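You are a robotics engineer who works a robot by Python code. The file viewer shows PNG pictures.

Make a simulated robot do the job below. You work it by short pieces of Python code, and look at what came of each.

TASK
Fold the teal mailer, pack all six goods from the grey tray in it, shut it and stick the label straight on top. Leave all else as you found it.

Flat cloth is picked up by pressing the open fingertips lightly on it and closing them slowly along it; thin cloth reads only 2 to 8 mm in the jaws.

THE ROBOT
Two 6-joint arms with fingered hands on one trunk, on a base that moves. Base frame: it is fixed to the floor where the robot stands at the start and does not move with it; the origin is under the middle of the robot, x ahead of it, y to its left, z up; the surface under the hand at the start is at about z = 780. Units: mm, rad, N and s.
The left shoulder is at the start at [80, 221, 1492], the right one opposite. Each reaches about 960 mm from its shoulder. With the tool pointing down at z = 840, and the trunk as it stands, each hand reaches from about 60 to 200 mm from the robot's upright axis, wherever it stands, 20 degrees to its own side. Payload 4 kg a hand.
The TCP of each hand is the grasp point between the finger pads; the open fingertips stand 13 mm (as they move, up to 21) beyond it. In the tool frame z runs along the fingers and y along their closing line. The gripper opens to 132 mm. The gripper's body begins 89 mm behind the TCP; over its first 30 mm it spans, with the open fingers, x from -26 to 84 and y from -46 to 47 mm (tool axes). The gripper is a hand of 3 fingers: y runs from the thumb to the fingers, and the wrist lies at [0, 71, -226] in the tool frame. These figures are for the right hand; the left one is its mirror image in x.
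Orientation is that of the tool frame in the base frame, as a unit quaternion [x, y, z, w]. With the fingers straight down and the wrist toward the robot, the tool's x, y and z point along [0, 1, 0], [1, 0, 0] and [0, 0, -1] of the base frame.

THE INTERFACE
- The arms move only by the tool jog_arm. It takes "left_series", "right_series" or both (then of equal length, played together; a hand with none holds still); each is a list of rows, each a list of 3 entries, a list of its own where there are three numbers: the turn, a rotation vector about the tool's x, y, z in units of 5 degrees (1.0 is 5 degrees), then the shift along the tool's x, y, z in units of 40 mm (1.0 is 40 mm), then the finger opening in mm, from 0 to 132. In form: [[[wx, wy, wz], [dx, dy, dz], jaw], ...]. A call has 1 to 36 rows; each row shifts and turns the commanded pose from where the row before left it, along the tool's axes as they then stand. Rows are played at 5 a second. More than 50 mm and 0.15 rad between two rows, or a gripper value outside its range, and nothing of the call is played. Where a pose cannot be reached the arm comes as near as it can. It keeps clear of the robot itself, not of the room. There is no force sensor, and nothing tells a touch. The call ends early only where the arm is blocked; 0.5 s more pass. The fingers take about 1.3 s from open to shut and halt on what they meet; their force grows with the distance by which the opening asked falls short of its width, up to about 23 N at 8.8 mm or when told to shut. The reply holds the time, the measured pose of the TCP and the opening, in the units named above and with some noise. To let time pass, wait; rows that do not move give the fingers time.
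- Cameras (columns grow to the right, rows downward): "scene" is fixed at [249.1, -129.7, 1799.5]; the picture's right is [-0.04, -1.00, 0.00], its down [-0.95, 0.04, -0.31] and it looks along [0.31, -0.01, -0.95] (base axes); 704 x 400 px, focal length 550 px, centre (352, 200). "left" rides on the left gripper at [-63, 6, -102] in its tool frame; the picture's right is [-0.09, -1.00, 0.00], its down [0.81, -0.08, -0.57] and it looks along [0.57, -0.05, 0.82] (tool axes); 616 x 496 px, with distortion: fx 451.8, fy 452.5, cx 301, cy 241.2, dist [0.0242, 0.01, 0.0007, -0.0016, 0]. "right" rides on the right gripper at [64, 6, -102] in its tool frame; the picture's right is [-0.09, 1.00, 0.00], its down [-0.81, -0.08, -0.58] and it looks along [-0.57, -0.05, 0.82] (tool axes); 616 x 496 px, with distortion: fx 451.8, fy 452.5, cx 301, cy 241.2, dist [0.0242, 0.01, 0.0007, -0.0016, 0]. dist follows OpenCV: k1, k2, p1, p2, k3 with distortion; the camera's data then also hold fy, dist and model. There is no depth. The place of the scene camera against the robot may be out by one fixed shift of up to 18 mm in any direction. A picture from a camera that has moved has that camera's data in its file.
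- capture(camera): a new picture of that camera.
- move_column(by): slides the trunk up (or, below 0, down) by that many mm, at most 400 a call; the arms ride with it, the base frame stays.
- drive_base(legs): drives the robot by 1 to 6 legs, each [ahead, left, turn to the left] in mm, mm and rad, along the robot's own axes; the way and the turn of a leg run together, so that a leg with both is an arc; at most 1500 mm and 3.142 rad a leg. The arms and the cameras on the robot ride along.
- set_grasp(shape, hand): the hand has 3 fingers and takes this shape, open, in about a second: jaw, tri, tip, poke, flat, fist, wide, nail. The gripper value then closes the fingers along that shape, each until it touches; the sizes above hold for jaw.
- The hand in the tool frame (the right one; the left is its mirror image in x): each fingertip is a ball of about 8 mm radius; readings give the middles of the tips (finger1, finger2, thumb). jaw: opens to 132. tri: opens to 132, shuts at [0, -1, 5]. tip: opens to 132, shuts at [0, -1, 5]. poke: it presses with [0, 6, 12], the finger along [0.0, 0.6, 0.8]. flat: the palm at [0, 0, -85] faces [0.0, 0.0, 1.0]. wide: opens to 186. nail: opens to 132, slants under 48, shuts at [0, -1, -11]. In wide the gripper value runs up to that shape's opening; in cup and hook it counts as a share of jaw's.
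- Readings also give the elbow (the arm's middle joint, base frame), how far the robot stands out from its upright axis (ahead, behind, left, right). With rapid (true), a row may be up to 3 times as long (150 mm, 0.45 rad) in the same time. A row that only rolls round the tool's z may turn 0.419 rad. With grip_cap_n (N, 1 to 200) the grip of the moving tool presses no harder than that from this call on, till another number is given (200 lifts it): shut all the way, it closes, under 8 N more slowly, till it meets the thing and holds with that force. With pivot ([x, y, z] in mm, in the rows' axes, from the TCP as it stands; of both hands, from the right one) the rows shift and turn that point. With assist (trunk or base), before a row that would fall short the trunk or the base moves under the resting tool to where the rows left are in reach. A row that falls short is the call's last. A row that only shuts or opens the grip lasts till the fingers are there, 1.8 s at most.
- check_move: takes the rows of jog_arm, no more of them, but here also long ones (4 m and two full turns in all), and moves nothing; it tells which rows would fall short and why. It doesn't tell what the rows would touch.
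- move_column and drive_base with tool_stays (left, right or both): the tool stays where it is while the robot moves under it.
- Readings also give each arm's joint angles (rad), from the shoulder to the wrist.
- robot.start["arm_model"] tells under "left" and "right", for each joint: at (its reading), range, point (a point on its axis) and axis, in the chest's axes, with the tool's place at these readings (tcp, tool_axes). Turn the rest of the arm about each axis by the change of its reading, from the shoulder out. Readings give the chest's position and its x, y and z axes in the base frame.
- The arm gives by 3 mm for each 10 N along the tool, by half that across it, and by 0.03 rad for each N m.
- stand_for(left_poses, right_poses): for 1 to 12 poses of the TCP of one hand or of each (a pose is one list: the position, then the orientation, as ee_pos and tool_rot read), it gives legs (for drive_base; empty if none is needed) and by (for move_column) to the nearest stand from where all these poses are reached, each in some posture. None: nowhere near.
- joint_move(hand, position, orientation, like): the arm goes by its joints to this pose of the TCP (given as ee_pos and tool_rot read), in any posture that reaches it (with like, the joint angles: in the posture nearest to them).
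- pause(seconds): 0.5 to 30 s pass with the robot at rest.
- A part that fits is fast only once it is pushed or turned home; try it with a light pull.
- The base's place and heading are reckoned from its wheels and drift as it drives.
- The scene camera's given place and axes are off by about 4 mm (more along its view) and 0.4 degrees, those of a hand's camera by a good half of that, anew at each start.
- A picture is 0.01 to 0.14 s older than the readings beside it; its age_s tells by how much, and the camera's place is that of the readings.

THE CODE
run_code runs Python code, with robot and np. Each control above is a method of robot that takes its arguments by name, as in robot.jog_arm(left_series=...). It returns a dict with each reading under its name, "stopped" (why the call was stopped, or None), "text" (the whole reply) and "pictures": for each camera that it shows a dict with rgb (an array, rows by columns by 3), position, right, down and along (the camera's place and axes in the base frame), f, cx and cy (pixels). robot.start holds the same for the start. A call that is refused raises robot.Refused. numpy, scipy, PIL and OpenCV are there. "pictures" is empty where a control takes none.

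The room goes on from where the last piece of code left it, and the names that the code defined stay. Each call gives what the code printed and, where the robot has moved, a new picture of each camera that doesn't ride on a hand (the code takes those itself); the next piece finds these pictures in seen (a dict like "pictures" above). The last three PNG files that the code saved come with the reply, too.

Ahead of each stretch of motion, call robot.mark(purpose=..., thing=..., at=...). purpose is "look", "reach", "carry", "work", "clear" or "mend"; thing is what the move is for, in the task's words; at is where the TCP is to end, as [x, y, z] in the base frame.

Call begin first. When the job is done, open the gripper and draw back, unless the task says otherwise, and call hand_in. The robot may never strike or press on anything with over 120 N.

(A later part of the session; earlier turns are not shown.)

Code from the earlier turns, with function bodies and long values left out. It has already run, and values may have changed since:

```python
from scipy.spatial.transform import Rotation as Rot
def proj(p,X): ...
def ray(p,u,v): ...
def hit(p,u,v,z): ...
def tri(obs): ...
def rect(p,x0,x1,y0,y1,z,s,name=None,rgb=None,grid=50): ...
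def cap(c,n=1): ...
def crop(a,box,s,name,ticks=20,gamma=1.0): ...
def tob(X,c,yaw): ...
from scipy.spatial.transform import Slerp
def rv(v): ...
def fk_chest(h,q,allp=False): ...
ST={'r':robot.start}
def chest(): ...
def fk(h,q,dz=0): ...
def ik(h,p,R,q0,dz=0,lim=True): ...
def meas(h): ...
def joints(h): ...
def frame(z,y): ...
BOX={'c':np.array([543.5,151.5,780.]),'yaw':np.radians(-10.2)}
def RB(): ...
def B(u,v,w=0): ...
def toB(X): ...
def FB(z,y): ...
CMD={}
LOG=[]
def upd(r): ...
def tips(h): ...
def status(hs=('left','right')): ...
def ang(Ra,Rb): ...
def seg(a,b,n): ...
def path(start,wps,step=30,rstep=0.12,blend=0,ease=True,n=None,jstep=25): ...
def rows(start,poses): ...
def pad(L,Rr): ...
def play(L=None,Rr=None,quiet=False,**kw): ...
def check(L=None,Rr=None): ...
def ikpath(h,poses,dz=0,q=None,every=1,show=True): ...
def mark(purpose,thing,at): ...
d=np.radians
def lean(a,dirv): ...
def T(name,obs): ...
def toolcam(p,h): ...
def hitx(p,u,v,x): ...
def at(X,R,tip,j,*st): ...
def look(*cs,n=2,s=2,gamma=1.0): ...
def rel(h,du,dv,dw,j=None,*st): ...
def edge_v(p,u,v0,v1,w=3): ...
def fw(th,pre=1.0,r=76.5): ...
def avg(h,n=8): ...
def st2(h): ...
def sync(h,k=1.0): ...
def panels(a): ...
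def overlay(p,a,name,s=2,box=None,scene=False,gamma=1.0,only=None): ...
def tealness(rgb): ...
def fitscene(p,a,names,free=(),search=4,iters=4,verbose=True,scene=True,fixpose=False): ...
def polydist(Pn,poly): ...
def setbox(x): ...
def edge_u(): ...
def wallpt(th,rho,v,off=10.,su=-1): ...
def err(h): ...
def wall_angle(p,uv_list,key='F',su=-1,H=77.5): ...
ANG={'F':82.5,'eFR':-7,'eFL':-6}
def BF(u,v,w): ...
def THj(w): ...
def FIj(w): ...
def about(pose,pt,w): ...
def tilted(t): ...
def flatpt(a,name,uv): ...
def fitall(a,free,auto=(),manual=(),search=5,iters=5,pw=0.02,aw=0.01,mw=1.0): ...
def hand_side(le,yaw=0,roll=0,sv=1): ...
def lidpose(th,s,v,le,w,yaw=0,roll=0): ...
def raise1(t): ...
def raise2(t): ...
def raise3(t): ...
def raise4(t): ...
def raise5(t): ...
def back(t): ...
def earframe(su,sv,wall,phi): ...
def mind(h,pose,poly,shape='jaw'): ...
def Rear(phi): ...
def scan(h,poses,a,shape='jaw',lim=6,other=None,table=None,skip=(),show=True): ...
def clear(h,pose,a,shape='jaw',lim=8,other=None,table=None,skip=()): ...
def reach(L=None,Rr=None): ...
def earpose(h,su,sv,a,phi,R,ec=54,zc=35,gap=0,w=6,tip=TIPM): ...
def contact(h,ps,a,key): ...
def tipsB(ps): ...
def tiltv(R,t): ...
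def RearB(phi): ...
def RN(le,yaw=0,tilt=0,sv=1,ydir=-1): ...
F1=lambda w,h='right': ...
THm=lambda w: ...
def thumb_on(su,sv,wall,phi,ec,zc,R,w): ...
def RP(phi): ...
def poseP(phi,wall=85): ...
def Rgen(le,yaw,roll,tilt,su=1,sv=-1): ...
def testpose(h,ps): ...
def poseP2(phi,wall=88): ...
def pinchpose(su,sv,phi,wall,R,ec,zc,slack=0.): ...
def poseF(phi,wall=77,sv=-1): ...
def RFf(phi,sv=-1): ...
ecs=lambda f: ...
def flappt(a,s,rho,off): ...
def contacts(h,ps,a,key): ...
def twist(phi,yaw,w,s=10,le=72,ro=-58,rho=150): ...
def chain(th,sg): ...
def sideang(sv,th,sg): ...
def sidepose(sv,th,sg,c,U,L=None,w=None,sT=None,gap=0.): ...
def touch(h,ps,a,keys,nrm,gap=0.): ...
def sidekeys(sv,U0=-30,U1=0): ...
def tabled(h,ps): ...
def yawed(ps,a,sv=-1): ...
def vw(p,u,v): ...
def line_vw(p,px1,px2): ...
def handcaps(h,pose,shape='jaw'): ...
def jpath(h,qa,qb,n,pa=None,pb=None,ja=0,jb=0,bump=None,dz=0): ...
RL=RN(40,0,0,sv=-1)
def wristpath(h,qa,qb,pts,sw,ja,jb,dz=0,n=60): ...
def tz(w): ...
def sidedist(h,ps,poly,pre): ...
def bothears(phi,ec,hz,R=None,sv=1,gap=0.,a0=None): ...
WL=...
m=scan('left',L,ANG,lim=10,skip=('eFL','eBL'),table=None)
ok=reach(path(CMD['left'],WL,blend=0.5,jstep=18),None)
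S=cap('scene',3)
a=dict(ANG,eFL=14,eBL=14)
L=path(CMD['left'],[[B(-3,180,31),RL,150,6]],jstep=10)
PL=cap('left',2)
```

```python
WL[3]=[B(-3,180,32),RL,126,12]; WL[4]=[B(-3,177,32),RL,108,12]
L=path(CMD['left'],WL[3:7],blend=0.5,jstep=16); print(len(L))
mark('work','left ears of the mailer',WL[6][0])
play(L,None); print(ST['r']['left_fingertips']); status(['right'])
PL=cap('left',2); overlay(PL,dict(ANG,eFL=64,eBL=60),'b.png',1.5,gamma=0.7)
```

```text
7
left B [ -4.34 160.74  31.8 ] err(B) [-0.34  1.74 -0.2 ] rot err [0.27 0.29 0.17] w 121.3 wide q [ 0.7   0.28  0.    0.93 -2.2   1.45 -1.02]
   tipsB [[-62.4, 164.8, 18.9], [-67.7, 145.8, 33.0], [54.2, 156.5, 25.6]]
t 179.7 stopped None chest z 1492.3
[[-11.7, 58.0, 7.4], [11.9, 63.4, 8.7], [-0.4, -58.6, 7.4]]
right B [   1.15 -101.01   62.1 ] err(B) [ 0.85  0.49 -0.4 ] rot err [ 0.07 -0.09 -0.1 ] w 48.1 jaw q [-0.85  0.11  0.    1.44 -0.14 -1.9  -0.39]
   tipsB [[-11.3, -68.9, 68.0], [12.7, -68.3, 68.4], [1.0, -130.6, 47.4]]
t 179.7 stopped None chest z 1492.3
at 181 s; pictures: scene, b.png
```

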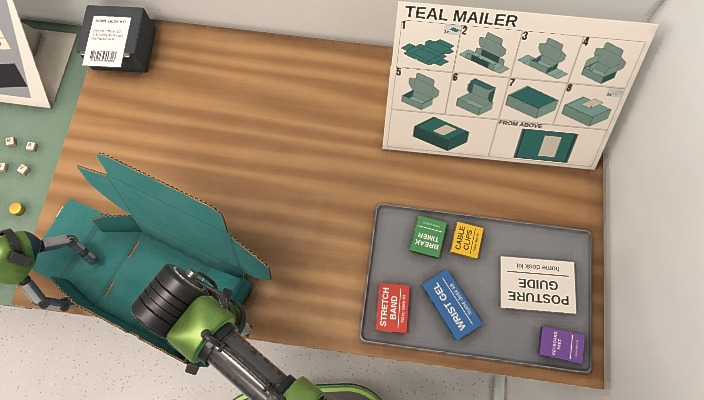

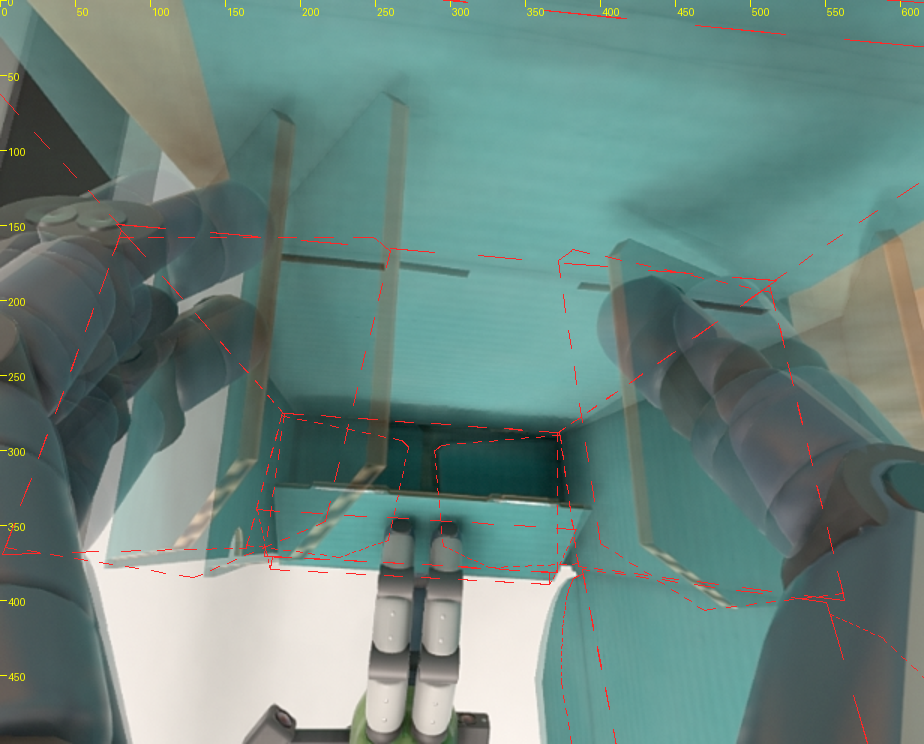

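```python
r=upd(robot.pause(seconds=0.5)); status(); print(ST['r']['left_fingertips'])
S=cap('scene',3); PL=cap('left',2); PR=cap('right',2)
crop(S,(0,130,320,400),4,'a.png',20,0.7); crop(PL,(0,0,616,496),2,'b.png',50,0.7); crop(PR,(0,0,616,496),1.5,'c.png',50,0.7)
```

```text
left B [ -4.29 160.33  31.4 ] err(B) [-0.29  1.33 -0.6 ] rot err [0.3  0.14 0.23] w 61.7 wide q [ 0.7   0.28  0.    0.93 -2.2   1.45 -1.02]
   tipsB [[-42.0, 165.9, 19.6], [-42.9, 148.1, 35.1], [35.2, 158.4, 28.5]]
right B [   1.08 -100.82   62.1 ] err(B) [ 0.78  0.68 -0.4 ] rot err [ 0.05  0.02 -0.08] w 47.9 jaw q [-0.85  0.11  0.    1.44 -0.14 -1.89 -0.39]
   tipsB [[-11.4, -68.7, 68.0], [13.4, -70.0, 68.3], [0.8, -130.8, 47.4]]
t 181.9 stopped None chest z 1492.2
[[-12.0, 37.7, 5.5], [11.6, 38.7, 5.0], [-0.2, -39.5, 3.5]]
at 182 s; pictures: scene, a.png, b.png, c.png
```

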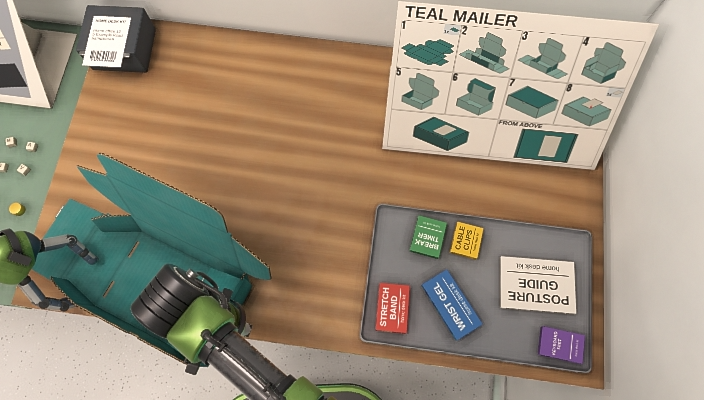

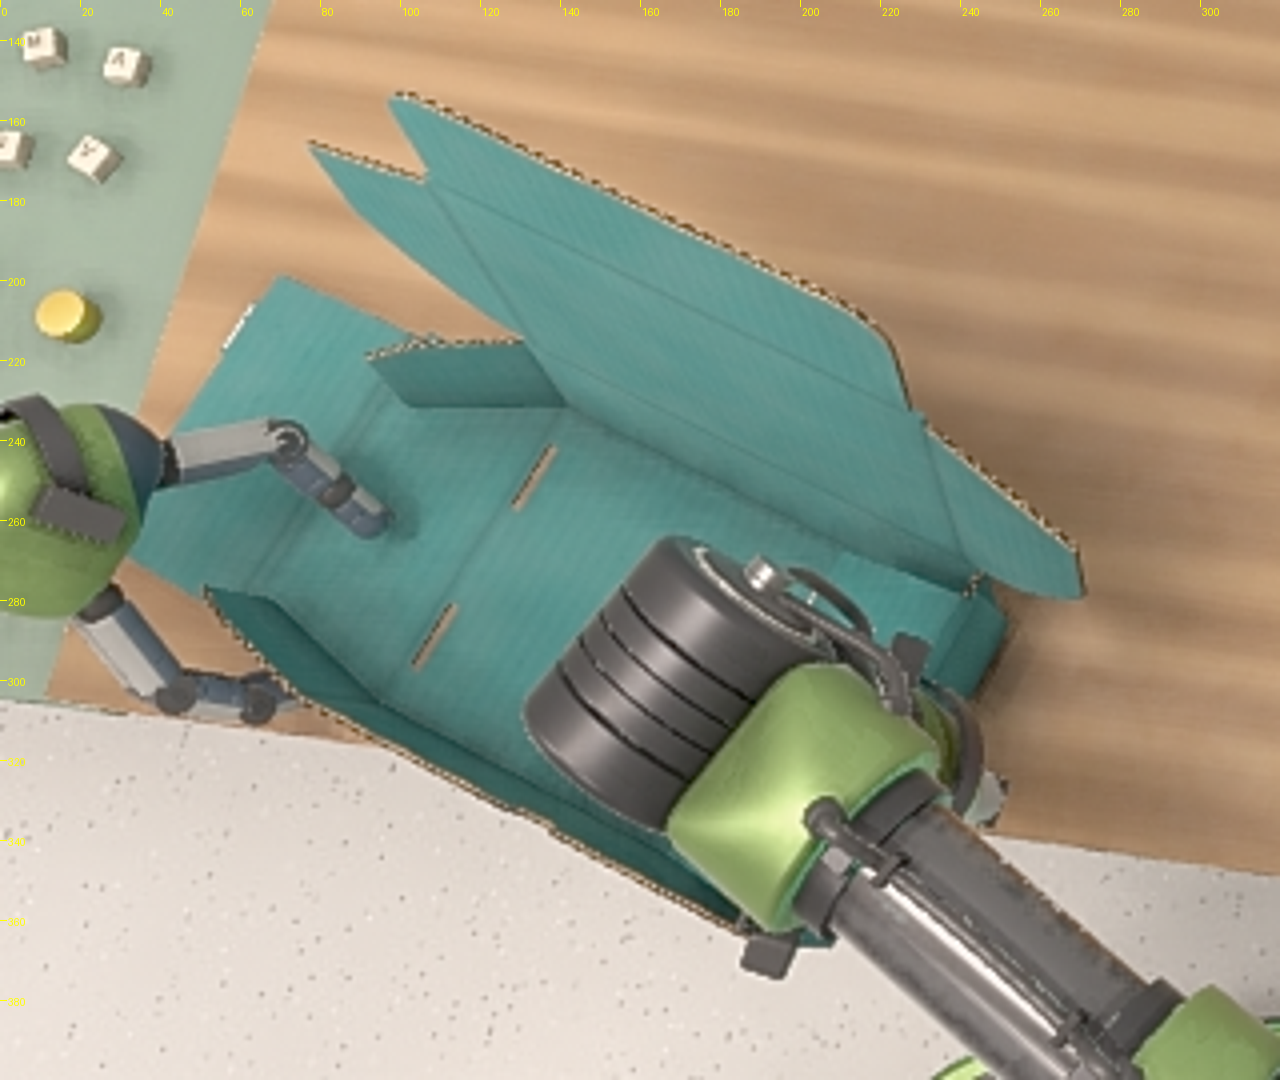

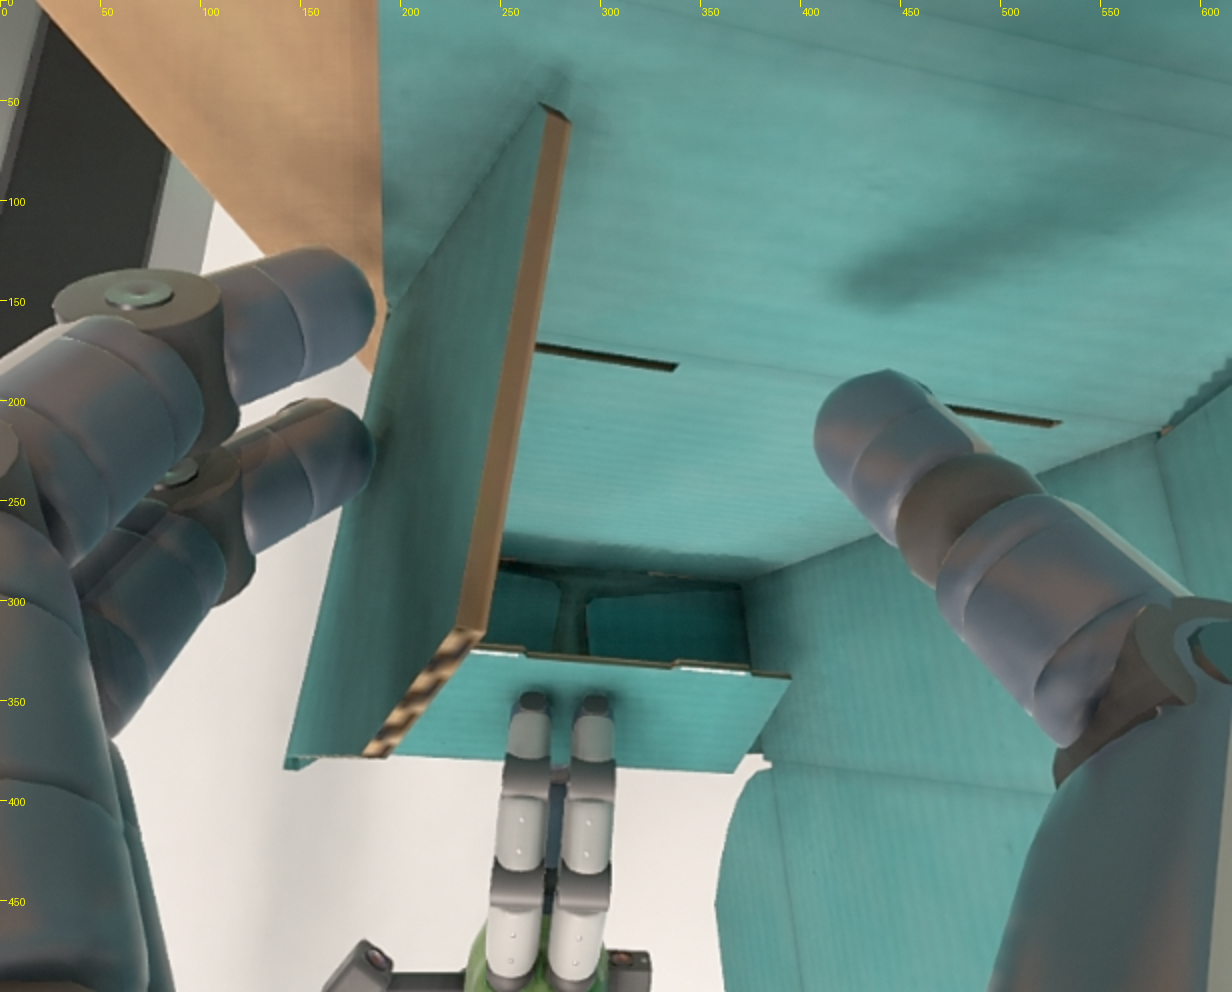

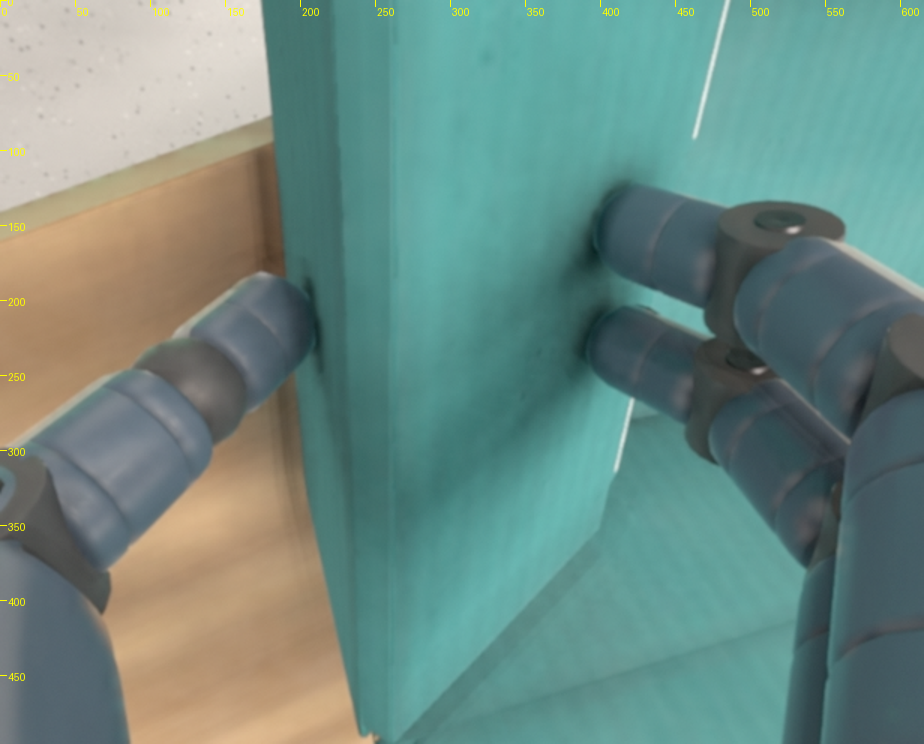

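```python
setbox([412,196,-28])
man=[(S,True,'iL',(73.5,281),(69.5,198.5)),(S,True,'dL',(281,177.5),(77,165.5)),(S,True,'dR',(225,-177.5),(271,279)),(S,True,'dR',(281,-177.5),(269.5,267)),(S,True,'base',(42,114),(133.7,249)),(S,True,'base',(-42,114),(108.8,288.8)),(S,True,'eBL',(138,191.5),(91.8,219)),(S,True,'eBL',(84,190),(102.5,231.3)),(S,True,'eFL',(-138,191.5),(51.3,277)),(S,True,'base',(80.5,120),(141,231.5)),(S,True,'base',(80.5,-120),(251.5,285)),
(PL,False,'base',(-26,114),(338.5,183.5)),(PL,False,'base',(58,114),(529,212)),(PL,False,'eFL',(-85.5,191.5),(279,59)),(PL,False,'eFL',(-138,191.5),(235.5,315.5)),(PL,False,'F',(-158,117),(144,383)),(PL,False,'iR',(73.5,-281),(395.5,338)),(PL,False,'base',(80.5,117),(579,216)),(PL,False,'base',(-80.5,117),(194,156)),
(PR,False,'iR',(73.5,-281),(399,353))]
x,aa=fitall(dict(ANG,F=86,B=83,eFL=25,eBL=28,rR=75,iR=40),['F','B','lid','eFL','eBL','iR','dR'],manual=man,mw=1.5); setbox(x)
overlay(PL,aa,'b.png',2,gamma=0.7); overlay(PR,aa,'c.png',1.5,gamma=0.7); overlay(S,aa,'a.png',4,(0,130,320,400),True,0.7); status()
```

```text
fit [410.9 187.  -28.1] {'F': 85.7, 'B': 80.5, 'lid': 0.3, 'eFL': 15.1, 'eBL': 28.6, 'iR': 42.6, 'dR': 9.9} n 0 rms 0.67 manual [ 0.7  0.3  0.9  0.4  0.1 -0.5 -1.2 -0.   0.1  0.6  0.2  1.   0.9  0.5  1.1 -0.2  0.2  1.1  1.6 -1.7  0.8 -0.3 -0.4 -0.8  0.3 -1.1  0.2 -2.7  0.2 -5.4 -1.4  1.2  1.9  0.6  1.4 -0.8 -0.8  0.3  0.
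 -1.3]
left B [-48.94 158.12  31.4 ] err(B) [-0.48  1.27 -0.6 ] rot err [0.27 0.18 0.23] w 61.7 wide q [ 0.7   0.28  0.    0.93 -2.2   1.45 -1.02]
   tipsB [[-87.1, 158.1, 19.6], [-85.4, 140.3, 35.1], [-9.6, 162.0, 28.5]]
right B [ -5.54 -99.46  62.1 ] err(B) [ 0.68  0.78 -0.4 ] rot err [ 0.05  0.03 -0.08] w 47.9 jaw q [-0.85  0.11  0.    1.44 -0.14 -1.89 -0.39]
   tipsB [[-22.5, -69.5, 68.0], [2.2, -67.2, 68.3], [-1.4, -129.1, 47.4]]
t 181.9 stopped None chest z 1492.2
at 182 s; pictures: b.png, c.png, a.png
```

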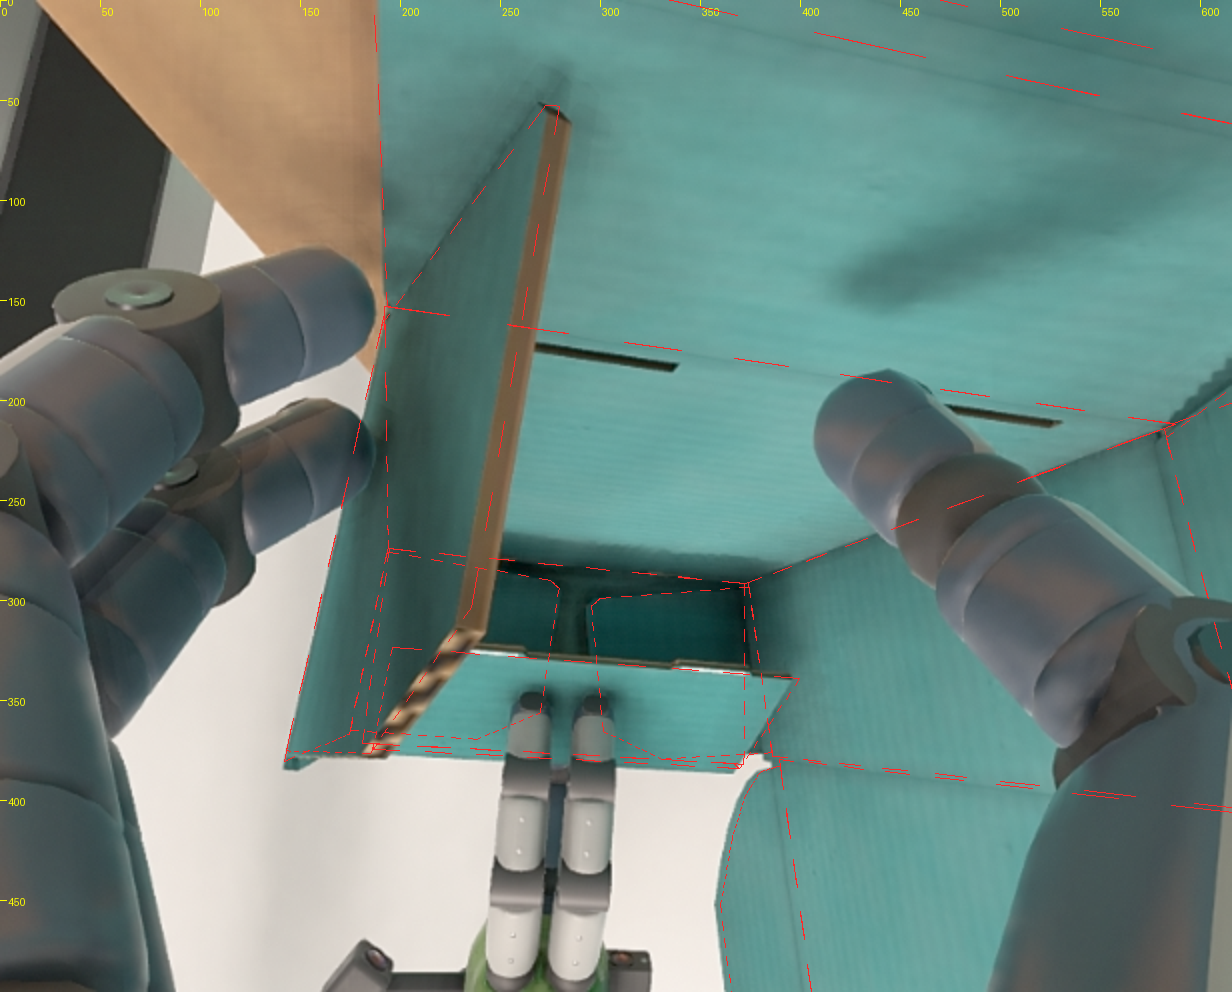

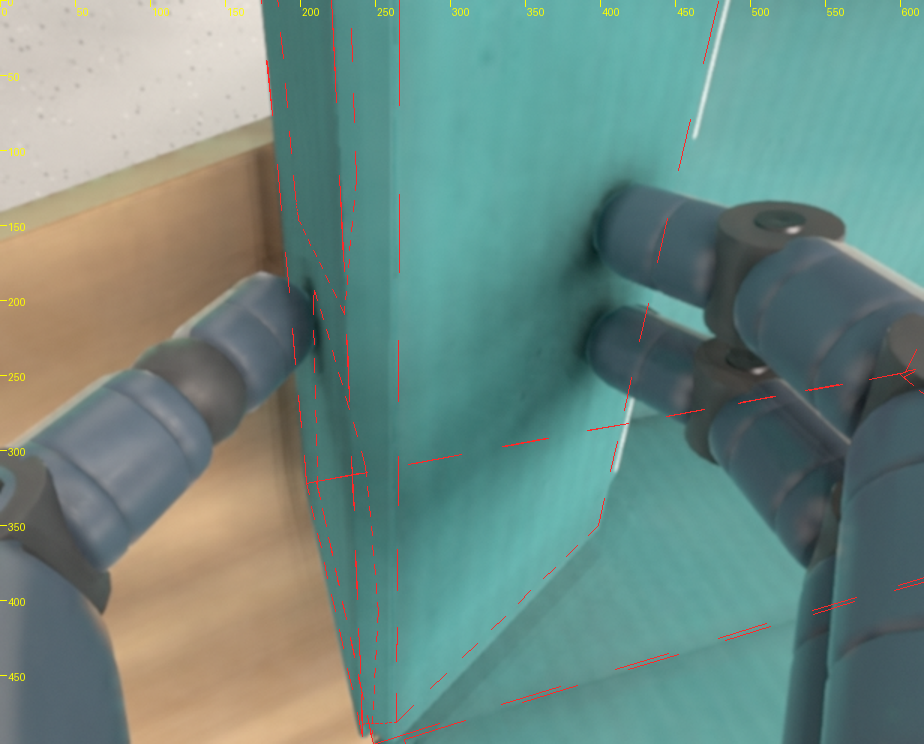

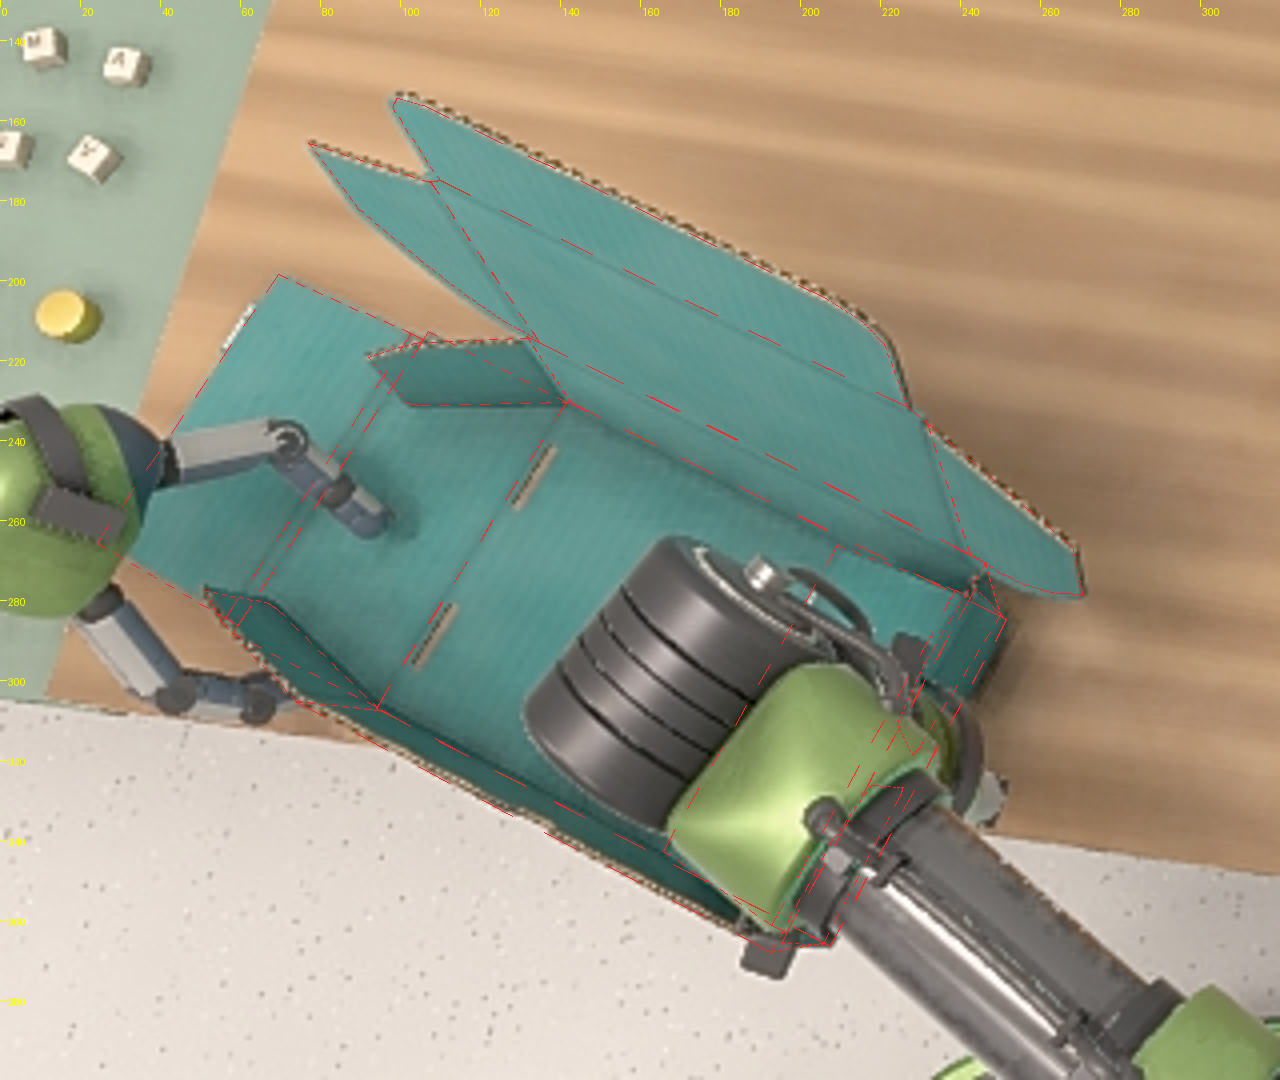

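```python
ANG.update({k:round(float(aa[k]),1) for k in ['F','B','lid','eFL','eBL','iR','dR']},rR=75)
def yawabout(ps,a):
    return [ps[0],rv([0,0,d(a)])@ps[1]]+list(ps[2:])
def keyR(th,sg,c,sT,U=0,yw=6,tl=0):
    ps=sidepose(-1,th,sg,c,U,sT=sT); return [ps[0],rv([0,0,d(yw)])@tiltv(ps[1],tl),ps[2]]
K2=[keyR(89,137,46,39,-3,8,-1),keyR(89,156,47,32,0,6,-3),keyR(89,172,50,26,2,4,-5)]
Q,E=ikpath('right',K2); print(np.round(Q,2))
P=path(CMD['right'],[K2[0]+[5]],jstep=5); print(len(P),np.round(toB(P[-1][0]),1),P[-1][2])
mark('work','right inner wall of the mailer',K2[-1][0])
play(None,P)
PL=cap('left',2); PR=cap('right',2)
crop(PL,(220,260,420,400),6,'a.png',10,0.55); crop(PR,(0,0,616,496),1.5,'c.png',50,0.7)
```

```text
right ik err max 0.0 at 1 min [-0.89  0.13  0.    1.26 -0.21 -1.93 -0.38] max [-0.86  0.18  0.    1.39 -0.16 -1.89 -0.26] end [-0.89  0.18  0.    1.26 -0.21 -1.93 -0.26]
[[-0.86  0.13  0.    1.39 -0.16 -1.89 -0.38]
 [-0.88  0.16  0.    1.32 -0.19 -1.91 -0.32]
 [-0.89  0.18  0.    1.26 -0.21 -1.93 -0.26]]
4 [  -3.  -104.4   53.4] 39.777211463151424
right B [  -1.55 -101.41   55.1 ] err(B) [1.45 3.01 1.74] rot err [ 0.23 -0.17 -0.18] w 38.0 jaw q [-0.86  0.12  0.    1.4  -0.16 -1.9  -0.38]
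   tipsB [[-17.3, -73.9, 57.8], [7.3, -73.4, 58.6], [2.3, -125.4, 44.8]]
t 183.3 stopped None chest z 1492.7
at 183 s; pictures: scene, a.png, c.png
```

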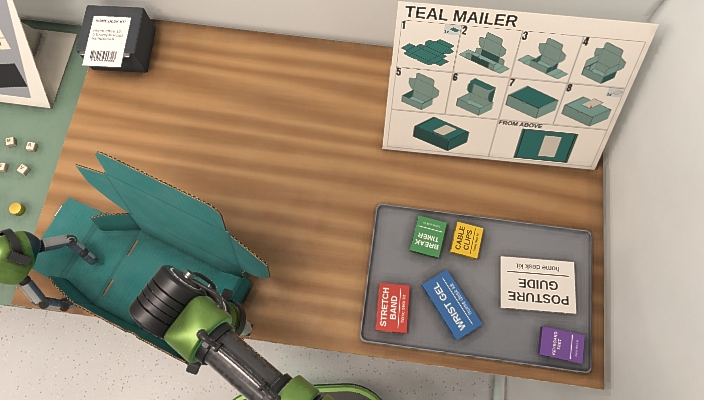

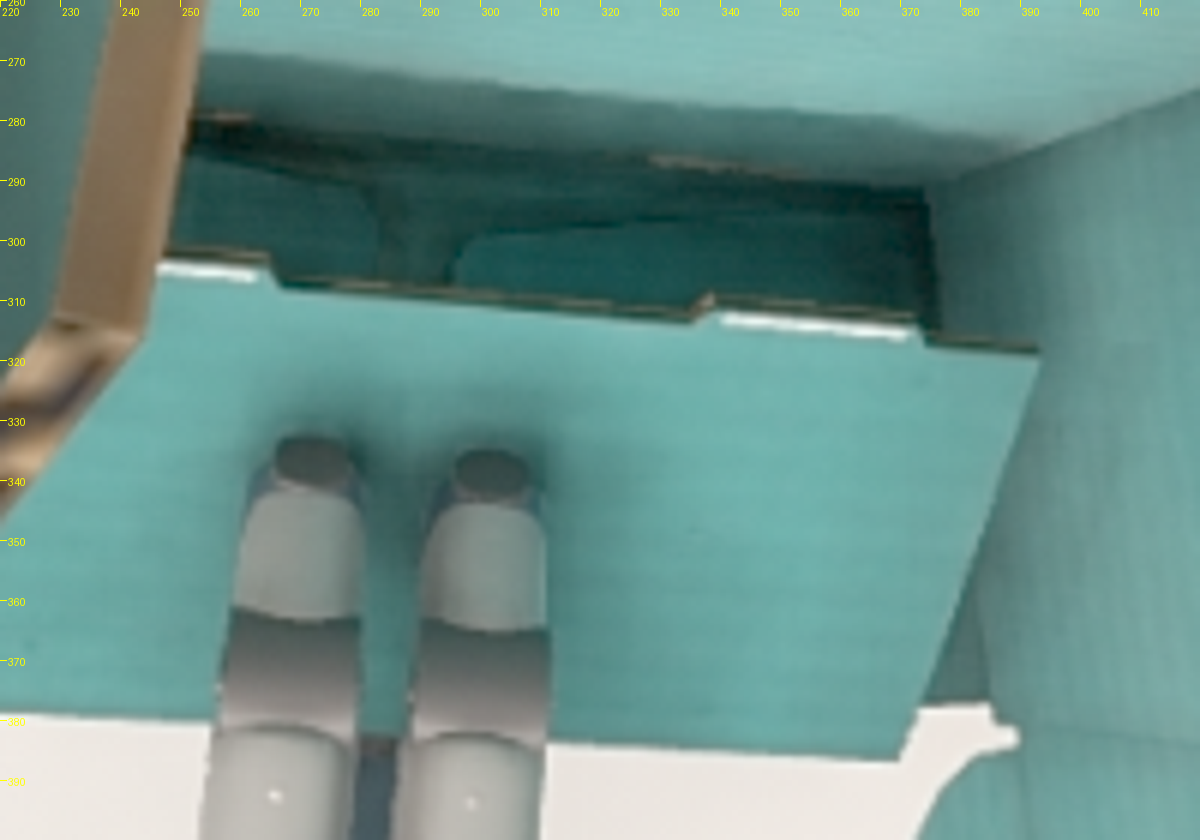

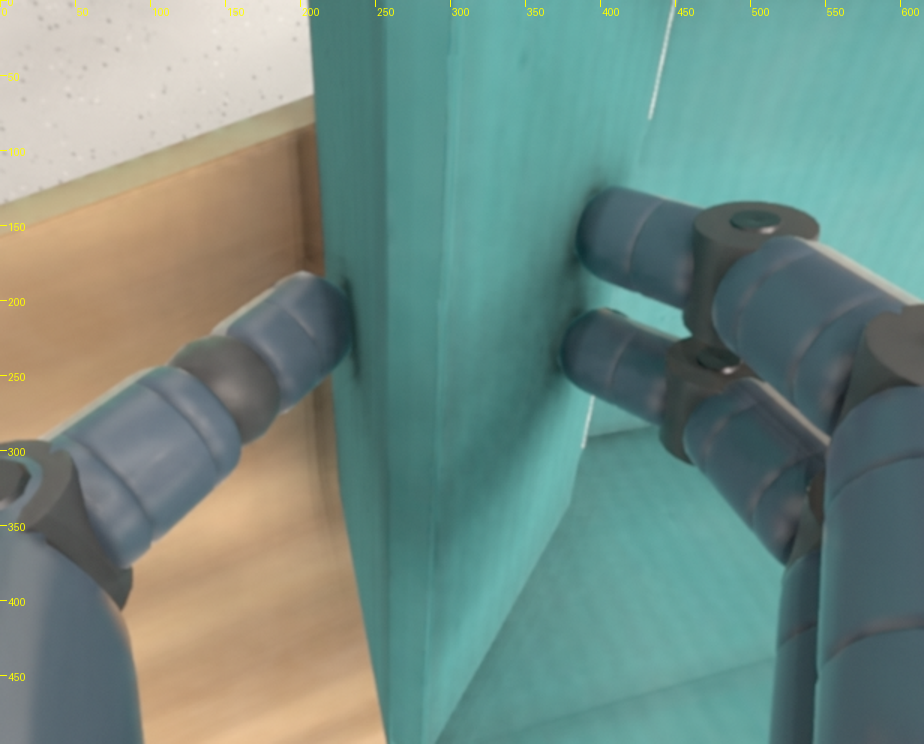

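```python
sh=RB()@np.array([0,1.5,0])
P=path(CMD['right'],[[k[0]+sh,k[1],k[2],6] for k in K2[1:]],jstep=6,blend=0.5); print(len(P),np.round(toB(P[-1][0]),1),P[-1][2])
play(None,P)
PL=cap('left',3); PR=cap('right',2)
crop(PL,(220,260,420,400),6,'a.png',10,0.55); crop(PR,(0,0,616,496),1.5,'c.png',50,0.7)
```

```text
5 [   2.  -112.8   35.3] 16.56724120122685
right B [   3.57 -107.17   41.9 ] err(B) [1.57 5.63 6.64] rot err [ 1.31 -0.13  0.05] w 40.2 jaw q [-0.9   0.17  0.    1.3  -0.21 -1.93 -0.26]
   tipsB [[-11.0, -76.6, 41.6], [13.1, -76.9, 44.7], [5.4, -131.1, 34.3]]
t 184.9 stopped None chest z 1493.3
at 185 s; pictures: scene, a.png, c.png
```

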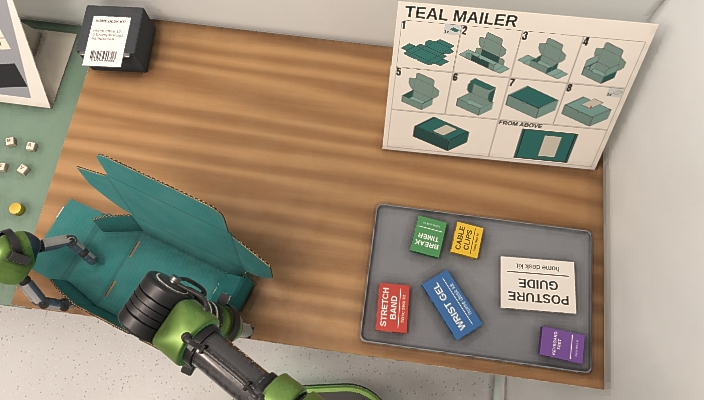

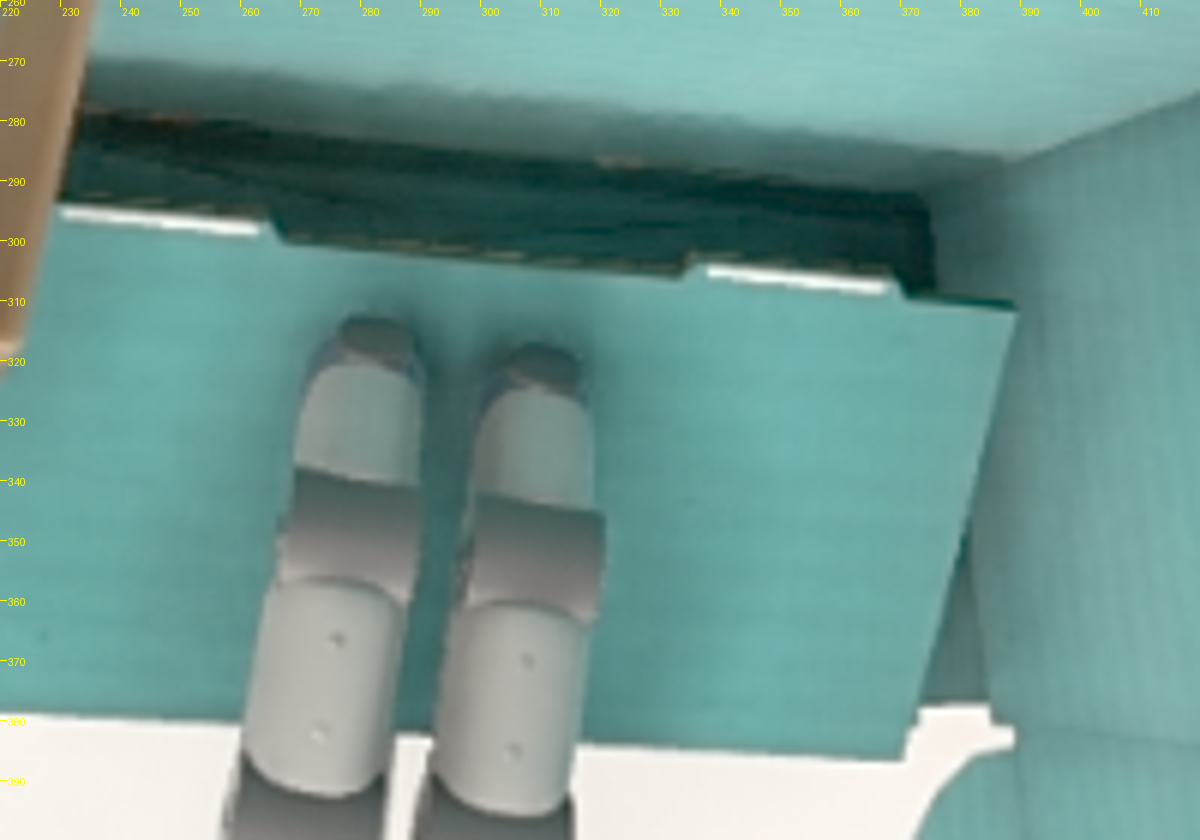

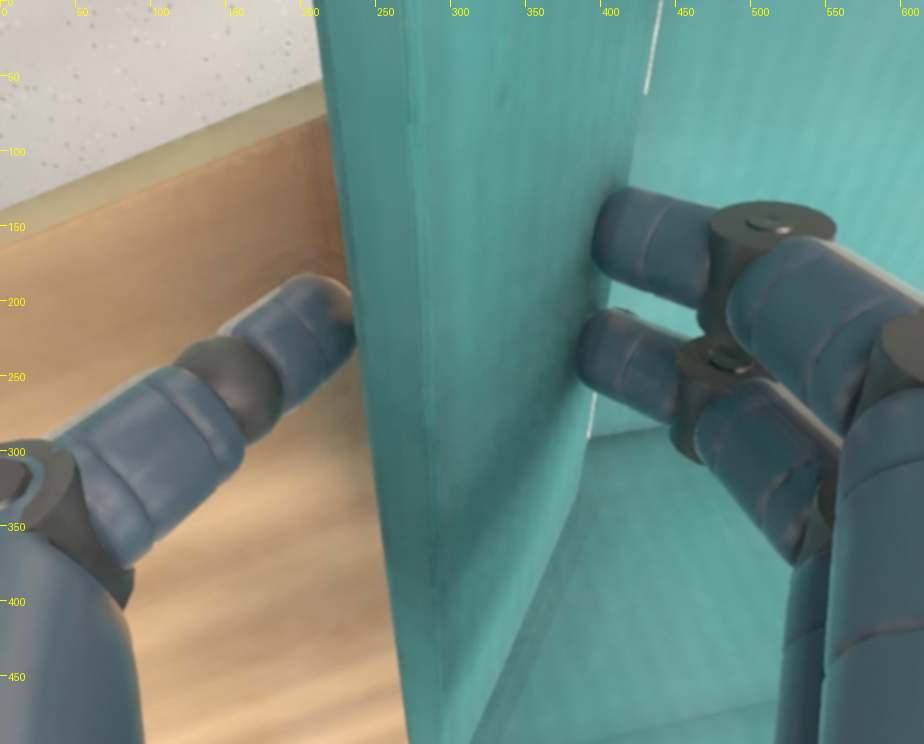

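```python
ANG.update(sR=88,rR=70,iR=73)
def boxmove(ps,b0,b1,s=1.):
    """the pose ps carried along with the box from b0 to b1 (x,y,yaw), turning about the pose's own place"""
    c0=np.r_[b0[:2],780.]; c1=np.r_[b1[:2],780.]; Rz=rv([0,0,d(b1[2]-b0[2])]); p1=c1+Rz@(ps[0]-c0)
    return [ps[0]+(p1-ps[0])*s,rv([0,0,d(b1[2]-b0[2])*s])@ps[1],ps[2]]
b0=np.r_[BOX['c'][:2],np.degrees(BOX['yaw'])]; b1=np.array([366,35,-1.])
cl=CMD['left']; back=-cl[1][:,2].copy(); back[2]=0; back/=np.linalg.norm(back)
L=path(cl,[[cl[0]+back*30+[0,0,8],cl[1],70,18],[cl[0]+back*56+[0,0,24],cl[1],80,22]],blend=0.5)
scan('left',L,ANG,lim=12); print(reach(L,None))
cr=CMD['right']; g0=[cr[0]+RB()@np.array([0.5,3,5.]),cr[1],cr[2]]; g1=boxmove(g0,b0,b1); print(np.round(g0[0]),np.round(g1[0]))
P=path(cr,[g0+[5],g1+[16]],rstep=0.06); Q,E=ikpath('right',P,every=3); print(len(P),reach(None,P))
sv_=dict(BOX); setbox([b1[0],b1[1]-0.6,b1[2]]); print('edge',edge_u())
q=joints('left')
for le in (50,60,68):
    for X in [(-7,230,60),(0,140,55),(0,85,36)]:
        q,e=ik('left',B(*X),RN(le,0,0,sv=-1),joints('left')); print(le,X,round(e,1),np.round(q,2))
KL=sidekeys(1,U0=-45)
for qi in ([0.3,-0.1,0,1.2,-0.8,-0.9,-1.0],joints('left')):
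    q=np.array(qi,float); out=[]
    for k,ps in KL[::3]+KL[-1:]:
        q,e=ik('left',ps[0],ps[1],q); print('  wedge',k,round(e,1),np.round(q,2))
BOX.update(sv_)
```

```text
left near: [(1.9, 0, 'f1d', 'eFL'), (10.3, 0, 'f2d', 'eFL')]
True
[361.  90. 820.] [367. -75. 820.]
right ik err max 0.0 at 2 min [-0.89 -0.15  0.    1.25 -0.49 -1.93 -1.04] max [-0.58  0.19  0.    1.64 -0.21 -1.69 -0.26] end [-0.58 -0.15  0.    1.64 -0.49 -1.69 -1.04]
13 True
edge -36.935651832691036
50 (-7, 230, 60) 0.0 [ 0.78 -0.13  0.    1.41 -2.06  1.41 -0.73]
50 (0, 140, 55) 0.0 [ 0.52 -0.25  0.    1.51 -2.01  1.17 -0.63]
50 (0, 85, 36) 0.0 [ 0.31 -0.28  0.    1.47 -1.95  0.96 -0.62]
60 (-7, 230, 60) 0.0 [ 0.83 -0.04  0.    1.22 -1.97  1.49 -0.74]
60 (0, 140, 55) 0.0 [ 0.59 -0.18  0.    1.34 -1.88  1.28 -0.68]
60 (0, 85, 36) 0.0 [ 0.4  -0.22  0.    1.31 -1.79  1.09 -0.71]
68 (-7, 230, 60) 0.0 [ 0.86  0.04  0.    1.04 -1.9   1.55 -0.77]
68 (0, 140, 55) 0.0 [ 0.63 -0.11  0.    1.18 -1.79  1.36 -0.72]
68 (0, 85, 36) 0.0 [ 0.45 -0.15  0.    1.15 -1.69  1.19 -0.76]
  wedge (0, 0) 18.4 [ 0.84  0.43  0.    0.21  0.44 -1.14 -2.7 ]
  wedge (39, 30) 58.9 [ 0.76  0.57  0.    0.03  0.51 -1.38 -2.72]
  wedge (76, 70) 116.9 [ 0.42  0.58  0.    0.03  0.53 -1.26 -2.49]
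  wedge (88, 135) 144.2 [-0.25  0.73  0.    0.03 -0.36 -1.4  -1.28]
  wedge (89, 172) 128.2 [-0.37  0.7   0.    0.03 -0.52 -1.46 -1.02]
  wedge (0, 0) 18.5 [ 0.84  0.43  0.    0.21 -2.71  1.14  0.45]
  wedge (39, 30) 58.8 [ 0.76  0.57  0.    0.03 -2.63  1.38  0.42]
  wedge (76, 70) 116.9 [ 0.42  0.58  0.    0.03 -2.61  1.26  0.65]
  wedge (88, 135) 183.2 [ 0.14  0.62  0.    0.03 -2.86  1.02  1.09]
  wedge (89, 172) 198.0 [ 0.16  0.59  0.    0.03 -2.86  0.89  1.07]
at 185 s; pictures: scene
```

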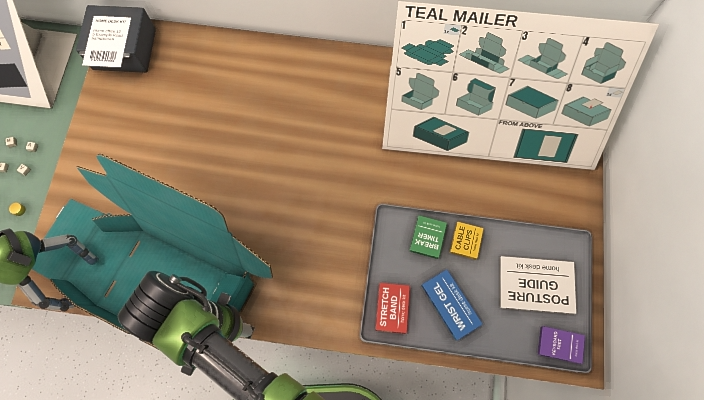

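```python
def boxat(s):
    Rz=rv([0,0,d(b1[2]-b0[2])*s]); hp=g0[0]+(g1[0]-g0[0])*s; return Rz,hp
P=path(cr,[g0+[5]],jstep=5); nP=len(P)
L0=path(cl,[[cl[0]+back*30+[0,0,8],cl[1],70,18],[cl[0]+back*56+[0,0,24],cl[1],80,22]],blend=0.5)
Pd=path(g0,[g1+[15]],rstep=0.055); Ld=[]; l0=L0[-1]; l1=[B(-7,236,62),RN(60,0,0,sv=-1),100]; sl=Slerp([0,1],Rot.from_matrix([l0[1],l1[1]]))
for p in Pd:
    s=np.linalg.norm(p[0]-g0[0])/np.linalg.norm(g1[0]-g0[0]); Rz,hp=boxat(s); X=l0[0]+(l1[0]-l0[0])*s+RB()@np.array([0,14*np.sin(np.pi*s),10*np.sin(np.pi*s)])
    Ld.append([hp+Rz@(X-g0[0]),Rz@sl(s).as_matrix(),80+20*s]); 
rel_=[[l0[0]+(l1[0]-l0[0])*s+RB()@np.array([0,14*np.sin(np.pi*s),10*np.sin(np.pi*s)]),sl(s).as_matrix(),90] for s in np.linspace(0,1,8)]
m=scan('left',rel_,dict(ANG,eFL=8),lim=25)
L=L0+Ld; P=P+[P[-1]]*(len(L0)-nP)+Pd; ok=reach(L,P); print(len(L),ok,max(np.linalg.norm(a_[0]-b_[0]) for a_,b_ in zip(L[:-1],L[1:]))); assert ok and m>5
mark('mend','the mailer',P[-1][0])
play(L,P)
setbox([b1[0],b1[1]-0.6,b1[2]])
S=cap('scene',3); PL=cap('left',2); PR=cap('right',2)
overlay(S,ANG,'a.png',4,(60,140,400,400),True,0.7); overlay(PL,ANG,'b.png',2,gamma=0.7); status()
```

```text
left near: [(20.2, 1, 'f1d', 'eFL')]
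17 True 19.53079419237308
left B [-81.85  51.5   62.4 ] err(B) [-0.35  0.4   0.4 ] rot err [ 0.23 -0.01  0.32] w 100.9 wide q [ 0.86 -0.05  0.    1.25 -1.97  1.52 -0.74]
   tipsB [[-133.9, 26.2, 48.7], [-128.7, 15.1, 70.5], [-27.6, 75.7, 60.5]]
right B [  86.9  -250.06   40.9 ] err(B) [2.22 2.24 0.64] rot err [ 0.2   0.02 -0.21] w 37.6 jaw q [-0.58 -0.15  0.    1.66 -0.49 -1.7  -1.03]
   tipsB [[61.9, -232.5, 39.7], [84.0, -222.1, 42.0], [99.6, -269.3, 34.3]]
t 188.9 stopped None chest z 1492.2
left B [ -7.13 236.51  62.4 ] err(B) [-0.13  0.51  0.4 ] rot err [ 0.2  -0.11  0.32] w 100.9 wide q [ 0.86 -0.05  0.    1.25 -1.97  1.52 -0.74]
   tipsB [[-65.0, 237.7, 48.7], [-65.4, 225.5, 70.5], [52.2, 233.3, 60.5]]
right B [   5.5  -108.82   40.9 ] err(B) [3.   0.98 0.64] rot err [ 0.19 -0.07 -0.21] w 37.6 jaw q [-0.58 -0.15  0.    1.66 -0.49 -1.7  -1.03]
   tipsB [[-8.8, -81.7, 39.7], [15.6, -82.6, 42.0], [8.0, -131.7, 34.3]]
t 188.9 stopped None chest z 1492.2
at 189 s; pictures: scene, a.png, b.png
```

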